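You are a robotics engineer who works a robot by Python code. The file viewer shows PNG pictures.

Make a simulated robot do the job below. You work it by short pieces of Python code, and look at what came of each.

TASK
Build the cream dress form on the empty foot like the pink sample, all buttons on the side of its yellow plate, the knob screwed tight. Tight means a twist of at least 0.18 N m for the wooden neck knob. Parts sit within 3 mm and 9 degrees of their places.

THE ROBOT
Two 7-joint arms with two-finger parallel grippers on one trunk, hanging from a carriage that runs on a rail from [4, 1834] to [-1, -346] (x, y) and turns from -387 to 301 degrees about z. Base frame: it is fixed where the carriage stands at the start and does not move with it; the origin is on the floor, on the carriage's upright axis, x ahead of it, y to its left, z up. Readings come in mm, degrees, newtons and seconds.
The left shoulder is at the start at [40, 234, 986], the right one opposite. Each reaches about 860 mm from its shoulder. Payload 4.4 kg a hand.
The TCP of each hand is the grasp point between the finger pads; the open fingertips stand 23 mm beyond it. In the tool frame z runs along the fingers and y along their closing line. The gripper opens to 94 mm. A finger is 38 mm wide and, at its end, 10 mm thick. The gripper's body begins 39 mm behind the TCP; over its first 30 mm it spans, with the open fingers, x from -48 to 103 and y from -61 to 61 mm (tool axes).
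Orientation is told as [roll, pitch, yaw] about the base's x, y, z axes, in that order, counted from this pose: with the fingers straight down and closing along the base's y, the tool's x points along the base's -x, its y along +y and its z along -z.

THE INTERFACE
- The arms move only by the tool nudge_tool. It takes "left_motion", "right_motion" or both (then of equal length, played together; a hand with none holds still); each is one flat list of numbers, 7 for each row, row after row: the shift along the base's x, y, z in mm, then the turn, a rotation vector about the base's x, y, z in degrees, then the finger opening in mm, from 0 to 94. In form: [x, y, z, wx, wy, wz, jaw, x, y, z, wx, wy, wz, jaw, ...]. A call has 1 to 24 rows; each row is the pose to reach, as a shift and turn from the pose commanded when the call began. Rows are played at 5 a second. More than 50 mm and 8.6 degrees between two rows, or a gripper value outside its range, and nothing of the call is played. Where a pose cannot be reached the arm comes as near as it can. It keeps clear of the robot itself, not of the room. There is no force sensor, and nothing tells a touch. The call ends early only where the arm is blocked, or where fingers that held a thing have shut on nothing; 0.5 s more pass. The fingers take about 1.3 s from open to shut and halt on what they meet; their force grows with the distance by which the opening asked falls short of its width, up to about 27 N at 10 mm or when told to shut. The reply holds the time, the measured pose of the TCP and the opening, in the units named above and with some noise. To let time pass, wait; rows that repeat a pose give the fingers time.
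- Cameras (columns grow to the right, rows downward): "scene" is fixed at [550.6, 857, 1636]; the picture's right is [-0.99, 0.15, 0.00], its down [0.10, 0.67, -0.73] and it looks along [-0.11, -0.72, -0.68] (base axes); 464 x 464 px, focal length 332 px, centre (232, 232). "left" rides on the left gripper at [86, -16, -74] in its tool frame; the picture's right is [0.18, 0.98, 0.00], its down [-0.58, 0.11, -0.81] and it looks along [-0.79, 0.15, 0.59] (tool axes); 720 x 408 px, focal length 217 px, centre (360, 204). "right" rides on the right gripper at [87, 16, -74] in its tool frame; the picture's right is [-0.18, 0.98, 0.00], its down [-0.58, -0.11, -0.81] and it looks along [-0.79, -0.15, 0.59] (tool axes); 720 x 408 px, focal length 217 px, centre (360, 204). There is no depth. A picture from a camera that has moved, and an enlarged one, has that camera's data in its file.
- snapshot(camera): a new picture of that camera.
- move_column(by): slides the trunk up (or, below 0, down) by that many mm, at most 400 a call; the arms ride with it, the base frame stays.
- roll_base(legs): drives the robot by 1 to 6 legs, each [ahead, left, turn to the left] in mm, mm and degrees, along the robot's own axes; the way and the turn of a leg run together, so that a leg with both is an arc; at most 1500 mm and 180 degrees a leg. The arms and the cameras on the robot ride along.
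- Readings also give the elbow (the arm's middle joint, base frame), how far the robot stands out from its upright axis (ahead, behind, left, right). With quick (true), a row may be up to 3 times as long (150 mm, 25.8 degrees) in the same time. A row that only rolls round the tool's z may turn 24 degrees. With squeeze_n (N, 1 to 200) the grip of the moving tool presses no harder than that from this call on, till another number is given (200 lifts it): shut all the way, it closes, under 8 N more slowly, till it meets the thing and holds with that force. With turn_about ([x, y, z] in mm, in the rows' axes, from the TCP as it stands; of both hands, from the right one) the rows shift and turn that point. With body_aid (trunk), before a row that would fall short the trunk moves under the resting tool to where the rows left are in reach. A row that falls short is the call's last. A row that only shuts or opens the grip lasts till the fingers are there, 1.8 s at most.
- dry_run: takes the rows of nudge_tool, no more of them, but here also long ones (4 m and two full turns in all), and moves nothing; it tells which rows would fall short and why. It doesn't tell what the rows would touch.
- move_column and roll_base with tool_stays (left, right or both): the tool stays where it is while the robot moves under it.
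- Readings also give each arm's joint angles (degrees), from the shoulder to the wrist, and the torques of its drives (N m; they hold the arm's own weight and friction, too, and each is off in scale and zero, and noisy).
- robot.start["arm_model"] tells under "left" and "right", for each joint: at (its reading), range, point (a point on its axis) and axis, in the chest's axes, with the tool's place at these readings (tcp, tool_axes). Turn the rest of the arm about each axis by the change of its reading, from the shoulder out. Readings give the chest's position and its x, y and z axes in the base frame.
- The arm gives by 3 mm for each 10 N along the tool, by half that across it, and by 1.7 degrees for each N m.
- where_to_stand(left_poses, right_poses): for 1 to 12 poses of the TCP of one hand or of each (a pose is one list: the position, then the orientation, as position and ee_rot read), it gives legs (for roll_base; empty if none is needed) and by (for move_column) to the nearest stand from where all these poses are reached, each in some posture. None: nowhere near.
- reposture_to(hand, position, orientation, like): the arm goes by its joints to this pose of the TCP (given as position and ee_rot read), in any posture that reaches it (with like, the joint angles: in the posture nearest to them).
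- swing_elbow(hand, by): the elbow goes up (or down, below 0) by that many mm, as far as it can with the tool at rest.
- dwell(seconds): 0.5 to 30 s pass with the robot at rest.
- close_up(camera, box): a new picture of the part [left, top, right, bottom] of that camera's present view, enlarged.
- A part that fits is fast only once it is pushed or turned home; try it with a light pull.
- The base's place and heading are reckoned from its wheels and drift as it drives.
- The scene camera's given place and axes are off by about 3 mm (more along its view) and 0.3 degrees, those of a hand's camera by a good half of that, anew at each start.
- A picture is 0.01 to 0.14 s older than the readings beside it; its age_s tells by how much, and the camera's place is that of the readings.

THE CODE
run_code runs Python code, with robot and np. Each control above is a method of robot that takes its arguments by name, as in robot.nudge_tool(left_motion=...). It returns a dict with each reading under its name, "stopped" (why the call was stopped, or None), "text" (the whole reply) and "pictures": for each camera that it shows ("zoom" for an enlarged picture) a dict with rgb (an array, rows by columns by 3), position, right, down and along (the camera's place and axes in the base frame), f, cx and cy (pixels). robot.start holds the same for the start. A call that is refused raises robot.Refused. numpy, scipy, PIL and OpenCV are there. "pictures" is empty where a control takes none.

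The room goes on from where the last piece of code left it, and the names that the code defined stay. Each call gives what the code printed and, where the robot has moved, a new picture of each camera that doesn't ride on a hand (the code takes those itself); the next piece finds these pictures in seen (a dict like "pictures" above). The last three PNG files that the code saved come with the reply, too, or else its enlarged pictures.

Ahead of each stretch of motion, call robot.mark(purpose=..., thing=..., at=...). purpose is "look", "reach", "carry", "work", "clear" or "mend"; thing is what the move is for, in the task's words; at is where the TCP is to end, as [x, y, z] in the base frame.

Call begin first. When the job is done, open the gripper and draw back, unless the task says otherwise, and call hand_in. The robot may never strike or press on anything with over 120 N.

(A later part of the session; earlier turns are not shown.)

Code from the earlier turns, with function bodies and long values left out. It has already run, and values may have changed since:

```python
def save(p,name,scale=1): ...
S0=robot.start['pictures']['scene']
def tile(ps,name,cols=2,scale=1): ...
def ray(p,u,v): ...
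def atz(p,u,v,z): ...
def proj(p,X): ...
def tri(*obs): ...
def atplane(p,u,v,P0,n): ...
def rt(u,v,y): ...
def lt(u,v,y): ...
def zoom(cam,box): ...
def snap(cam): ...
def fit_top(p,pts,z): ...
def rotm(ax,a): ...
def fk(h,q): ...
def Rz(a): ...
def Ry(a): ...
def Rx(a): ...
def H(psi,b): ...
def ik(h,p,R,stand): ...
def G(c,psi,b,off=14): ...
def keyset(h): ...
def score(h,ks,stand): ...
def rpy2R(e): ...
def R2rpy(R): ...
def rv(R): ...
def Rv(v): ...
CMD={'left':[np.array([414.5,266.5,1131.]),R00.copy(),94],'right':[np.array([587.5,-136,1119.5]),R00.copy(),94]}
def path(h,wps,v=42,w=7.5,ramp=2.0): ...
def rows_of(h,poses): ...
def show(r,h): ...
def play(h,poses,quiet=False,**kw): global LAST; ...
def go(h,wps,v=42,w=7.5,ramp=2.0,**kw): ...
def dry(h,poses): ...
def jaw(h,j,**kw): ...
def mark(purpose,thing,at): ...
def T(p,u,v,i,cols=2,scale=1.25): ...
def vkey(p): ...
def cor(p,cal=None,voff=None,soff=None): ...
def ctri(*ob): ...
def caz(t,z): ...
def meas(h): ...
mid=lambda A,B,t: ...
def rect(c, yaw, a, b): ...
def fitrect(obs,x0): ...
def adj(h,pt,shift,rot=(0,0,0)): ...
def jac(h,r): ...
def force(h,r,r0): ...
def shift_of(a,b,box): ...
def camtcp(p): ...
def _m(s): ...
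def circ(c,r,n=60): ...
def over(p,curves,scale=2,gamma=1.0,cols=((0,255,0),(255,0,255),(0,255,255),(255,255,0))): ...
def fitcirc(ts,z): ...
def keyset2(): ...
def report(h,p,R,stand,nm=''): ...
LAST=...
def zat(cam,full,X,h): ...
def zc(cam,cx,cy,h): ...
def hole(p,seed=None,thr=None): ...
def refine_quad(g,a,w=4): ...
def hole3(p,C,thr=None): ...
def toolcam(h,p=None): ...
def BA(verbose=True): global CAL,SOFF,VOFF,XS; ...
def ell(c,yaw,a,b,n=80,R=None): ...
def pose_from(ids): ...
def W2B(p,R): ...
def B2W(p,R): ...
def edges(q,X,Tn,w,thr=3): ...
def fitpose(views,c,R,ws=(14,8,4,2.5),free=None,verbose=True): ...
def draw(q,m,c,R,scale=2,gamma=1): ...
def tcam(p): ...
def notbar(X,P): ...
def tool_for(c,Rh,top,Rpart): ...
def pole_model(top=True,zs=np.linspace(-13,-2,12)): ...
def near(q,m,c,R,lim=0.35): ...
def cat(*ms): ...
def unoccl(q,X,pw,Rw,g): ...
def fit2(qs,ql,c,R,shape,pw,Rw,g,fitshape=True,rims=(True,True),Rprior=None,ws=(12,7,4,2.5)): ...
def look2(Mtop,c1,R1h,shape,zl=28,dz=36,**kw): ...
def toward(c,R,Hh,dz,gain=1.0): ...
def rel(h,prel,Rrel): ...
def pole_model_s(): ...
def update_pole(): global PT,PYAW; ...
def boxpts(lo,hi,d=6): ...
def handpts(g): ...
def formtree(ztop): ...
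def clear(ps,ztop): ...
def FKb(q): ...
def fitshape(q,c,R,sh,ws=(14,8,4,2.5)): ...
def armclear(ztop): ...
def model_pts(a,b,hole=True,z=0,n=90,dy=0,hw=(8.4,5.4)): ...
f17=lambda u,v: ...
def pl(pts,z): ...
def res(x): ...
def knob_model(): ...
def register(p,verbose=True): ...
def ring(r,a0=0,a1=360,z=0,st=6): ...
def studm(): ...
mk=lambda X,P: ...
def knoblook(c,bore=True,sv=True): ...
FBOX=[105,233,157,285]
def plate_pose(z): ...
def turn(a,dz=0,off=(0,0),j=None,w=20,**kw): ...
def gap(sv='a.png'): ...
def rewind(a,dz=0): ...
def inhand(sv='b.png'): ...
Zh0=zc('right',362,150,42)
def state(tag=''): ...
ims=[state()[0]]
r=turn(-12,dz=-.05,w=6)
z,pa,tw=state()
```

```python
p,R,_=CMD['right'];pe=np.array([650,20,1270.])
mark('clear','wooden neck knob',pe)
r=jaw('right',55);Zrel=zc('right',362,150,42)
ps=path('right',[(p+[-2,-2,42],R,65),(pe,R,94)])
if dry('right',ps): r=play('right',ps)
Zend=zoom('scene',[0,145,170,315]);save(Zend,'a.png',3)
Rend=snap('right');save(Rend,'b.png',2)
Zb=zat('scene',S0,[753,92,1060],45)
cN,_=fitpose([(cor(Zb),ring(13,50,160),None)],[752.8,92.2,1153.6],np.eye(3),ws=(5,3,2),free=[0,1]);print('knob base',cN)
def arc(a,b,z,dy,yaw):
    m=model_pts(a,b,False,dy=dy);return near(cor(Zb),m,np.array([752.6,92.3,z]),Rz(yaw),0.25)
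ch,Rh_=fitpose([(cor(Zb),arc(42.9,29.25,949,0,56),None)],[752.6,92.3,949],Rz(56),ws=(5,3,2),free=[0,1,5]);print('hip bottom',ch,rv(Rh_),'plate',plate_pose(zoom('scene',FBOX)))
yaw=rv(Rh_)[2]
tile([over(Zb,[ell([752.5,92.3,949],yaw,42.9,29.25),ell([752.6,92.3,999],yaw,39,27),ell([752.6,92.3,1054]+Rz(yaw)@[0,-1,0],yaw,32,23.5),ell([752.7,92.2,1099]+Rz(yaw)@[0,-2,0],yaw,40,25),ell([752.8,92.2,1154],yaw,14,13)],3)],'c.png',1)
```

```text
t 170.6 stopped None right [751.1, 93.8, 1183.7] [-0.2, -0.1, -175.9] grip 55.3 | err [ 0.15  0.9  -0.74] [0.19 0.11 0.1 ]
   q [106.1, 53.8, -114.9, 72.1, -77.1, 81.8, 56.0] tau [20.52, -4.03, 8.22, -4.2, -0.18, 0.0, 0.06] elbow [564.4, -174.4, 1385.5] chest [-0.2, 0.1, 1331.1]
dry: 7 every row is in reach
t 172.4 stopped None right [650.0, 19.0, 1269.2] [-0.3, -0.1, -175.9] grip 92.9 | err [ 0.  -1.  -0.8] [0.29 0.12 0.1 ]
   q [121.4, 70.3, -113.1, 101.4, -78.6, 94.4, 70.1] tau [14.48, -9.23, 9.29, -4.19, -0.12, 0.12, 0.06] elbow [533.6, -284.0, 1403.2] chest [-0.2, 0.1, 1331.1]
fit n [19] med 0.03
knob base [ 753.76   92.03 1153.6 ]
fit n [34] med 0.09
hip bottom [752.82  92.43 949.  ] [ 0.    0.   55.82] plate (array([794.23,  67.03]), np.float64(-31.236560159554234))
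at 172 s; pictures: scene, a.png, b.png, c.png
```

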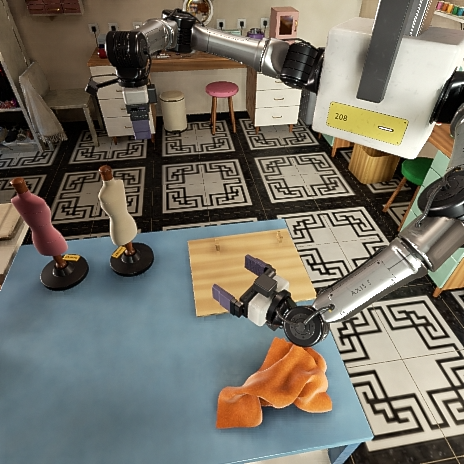

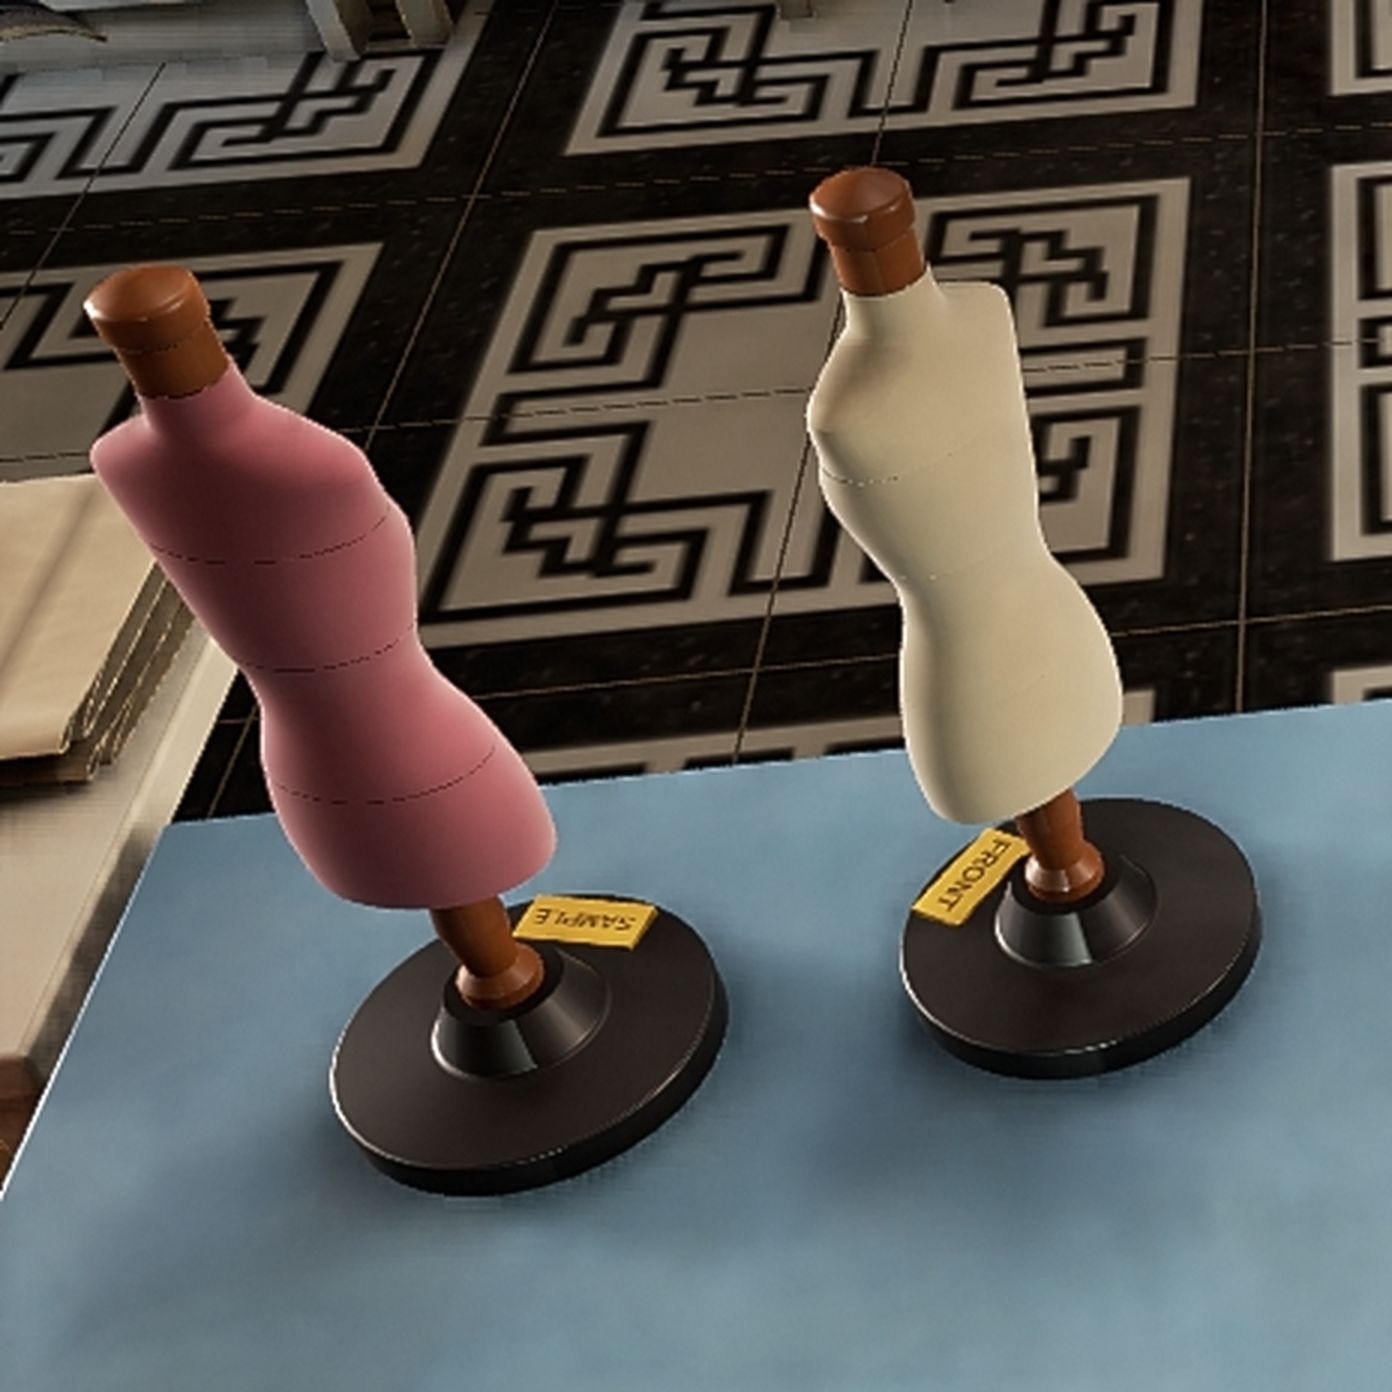

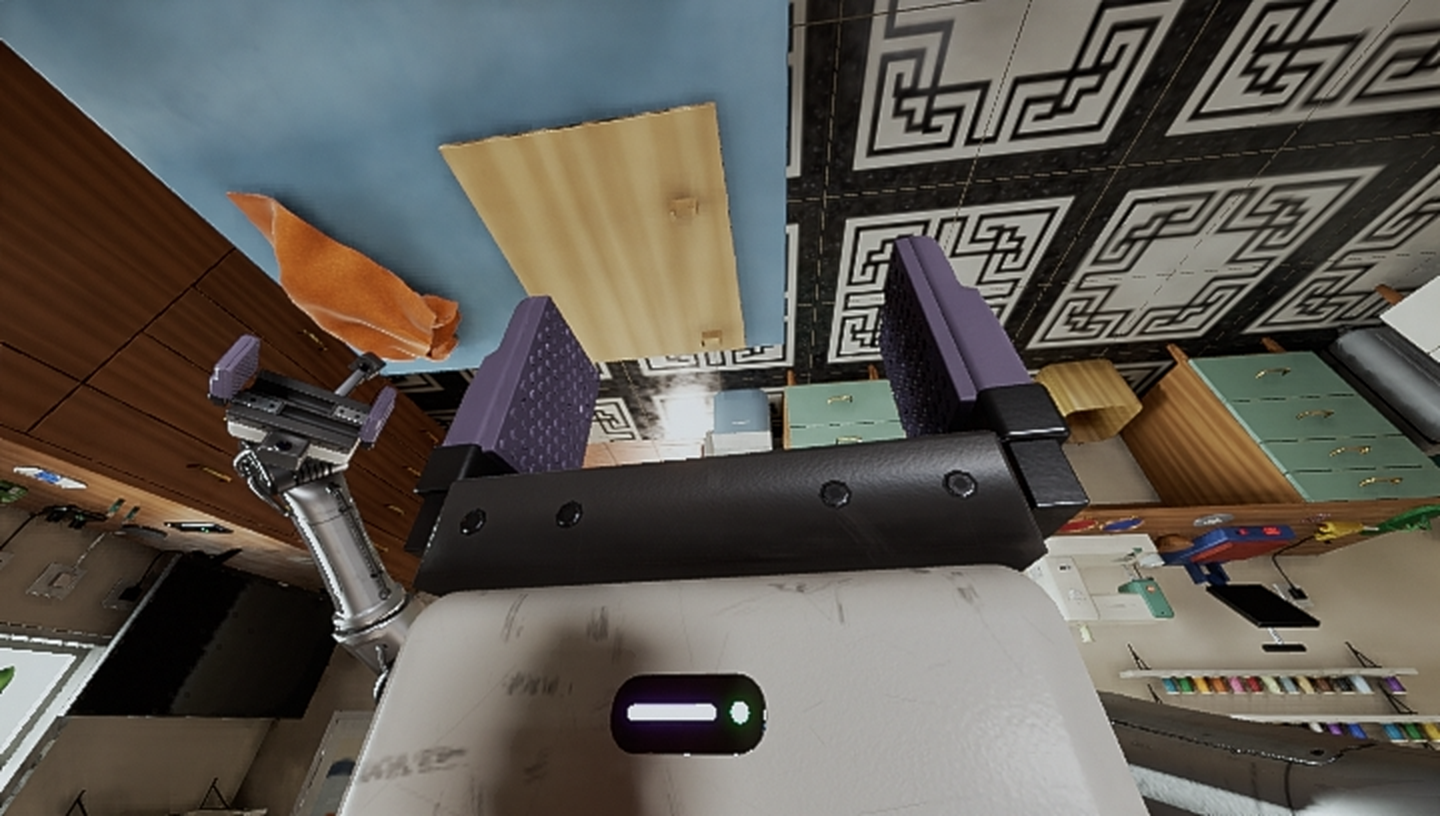

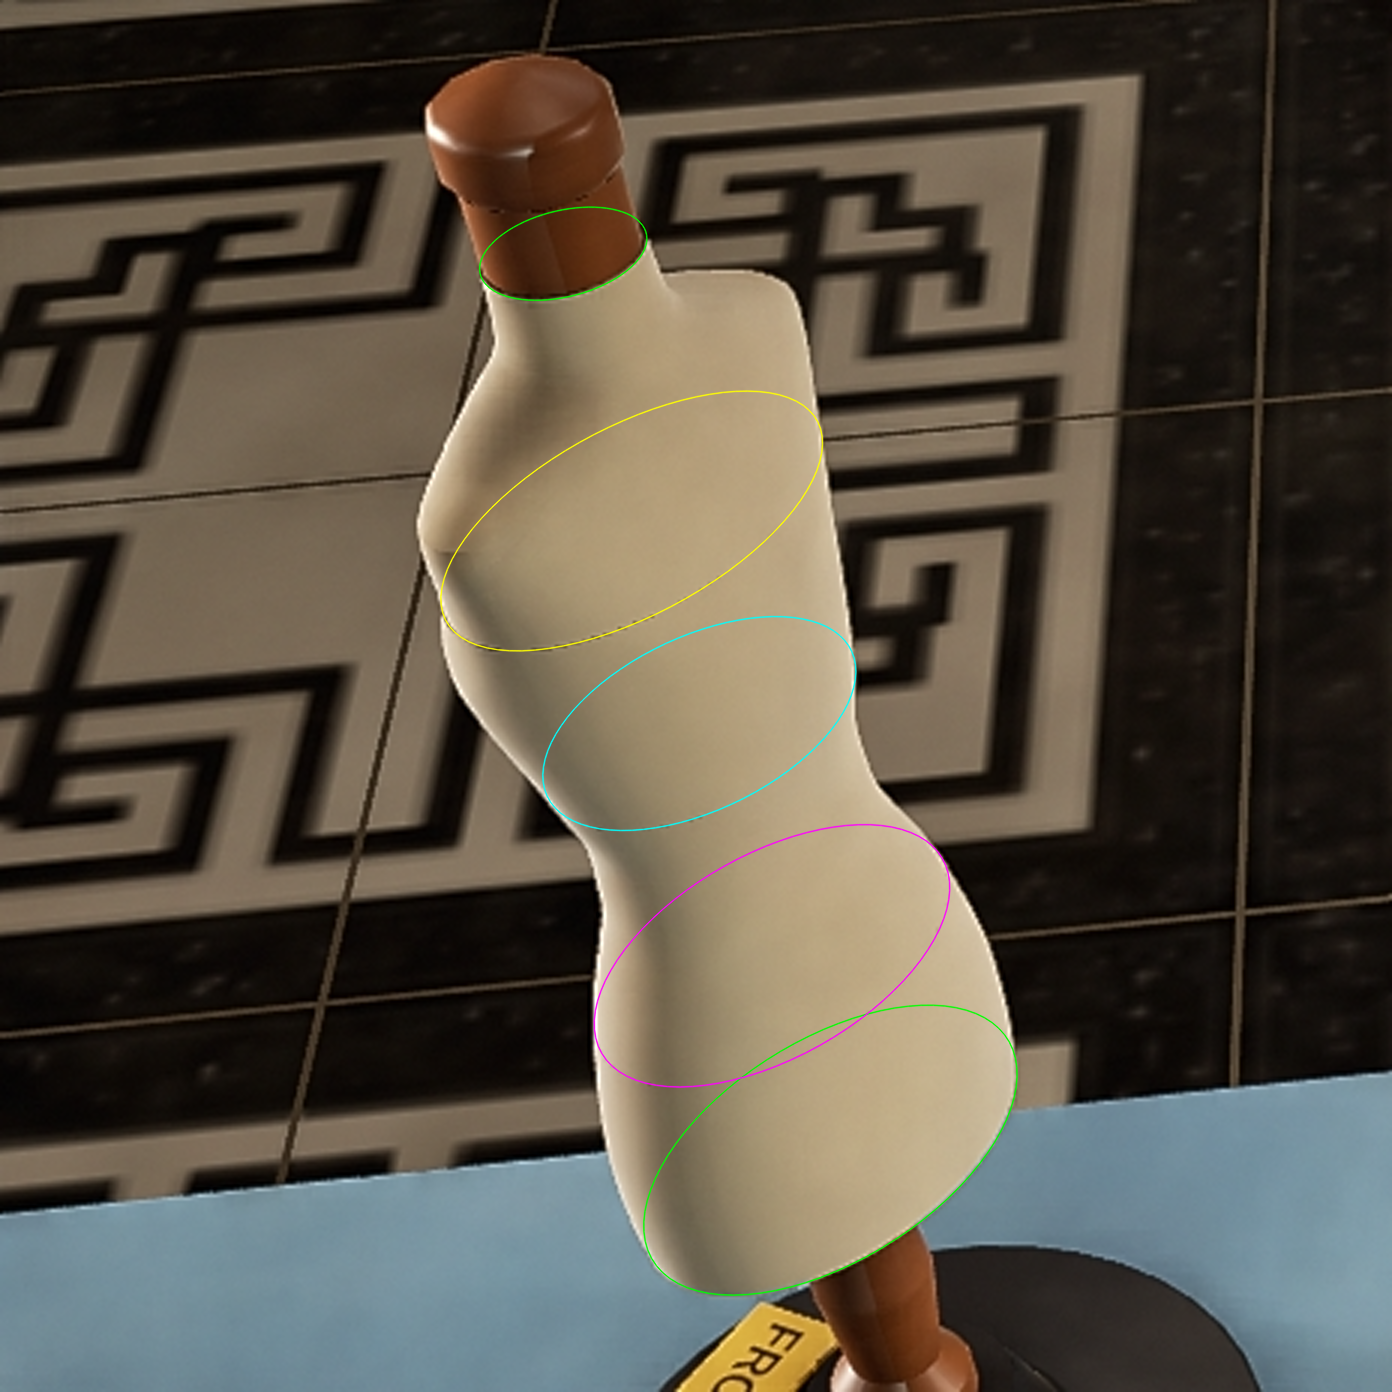

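```python
from PIL import Image
r = robot.snapshot(camera="scene")
print(r["text"][:1500])
p = r["pictures"]["scene"]
Image.fromarray(np.asarray(p["rgb"]).astype(np.uint8)).resize((928,928), Image.LANCZOS).save("final_scene.png")
r2 = robot.snapshot(camera="left")
Image.fromarray(np.asarray(r2["pictures"]["left"]["rgb"]).astype(np.uint8)).save("final_left.png")
r3 = robot.snapshot(camera="right")
Image.fromarray(np.asarray(r3["pictures"]["right"]["rgb"]).astype(np.uint8)).save("final_right.png")
```

```text
taken
at 172 s; pictures: final_scene.png, final_left.png, final_right.png
```

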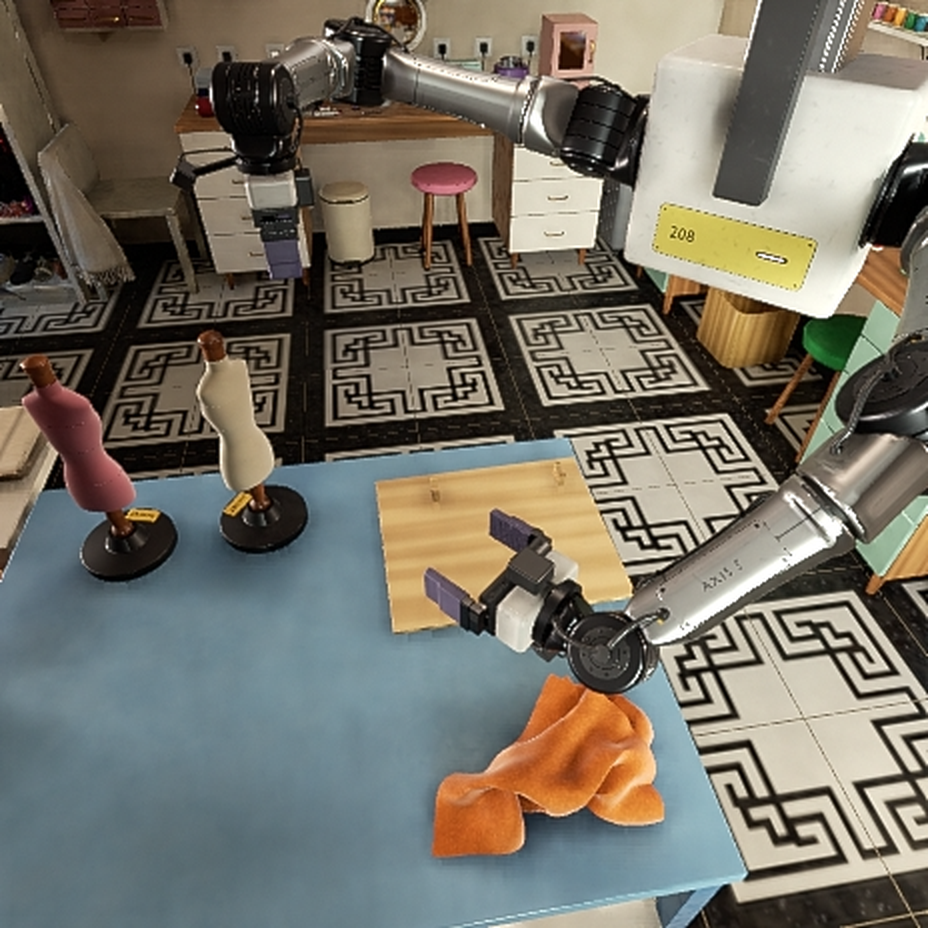

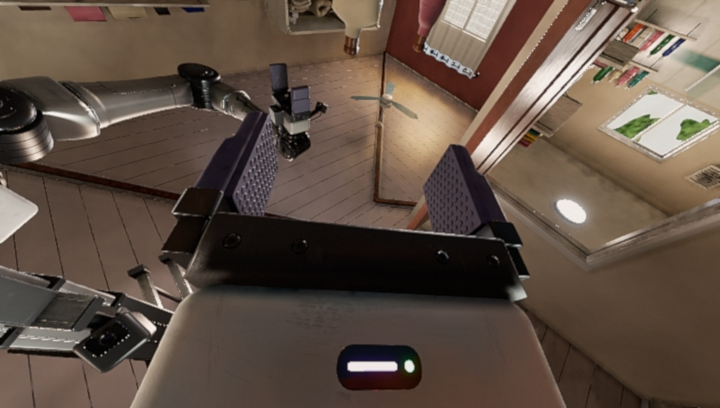

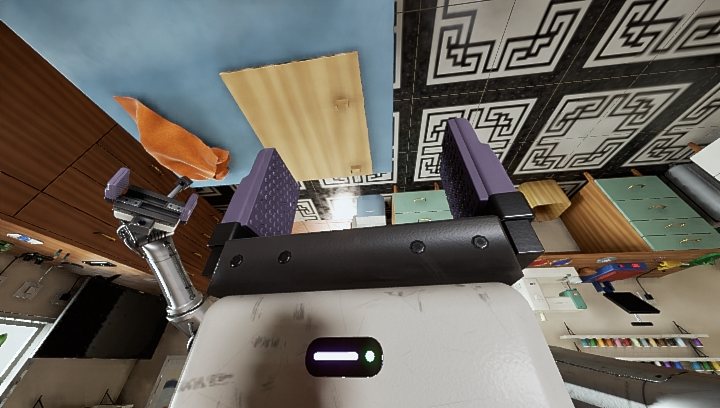

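Request:
hand_in()

```text
Handed in.
```

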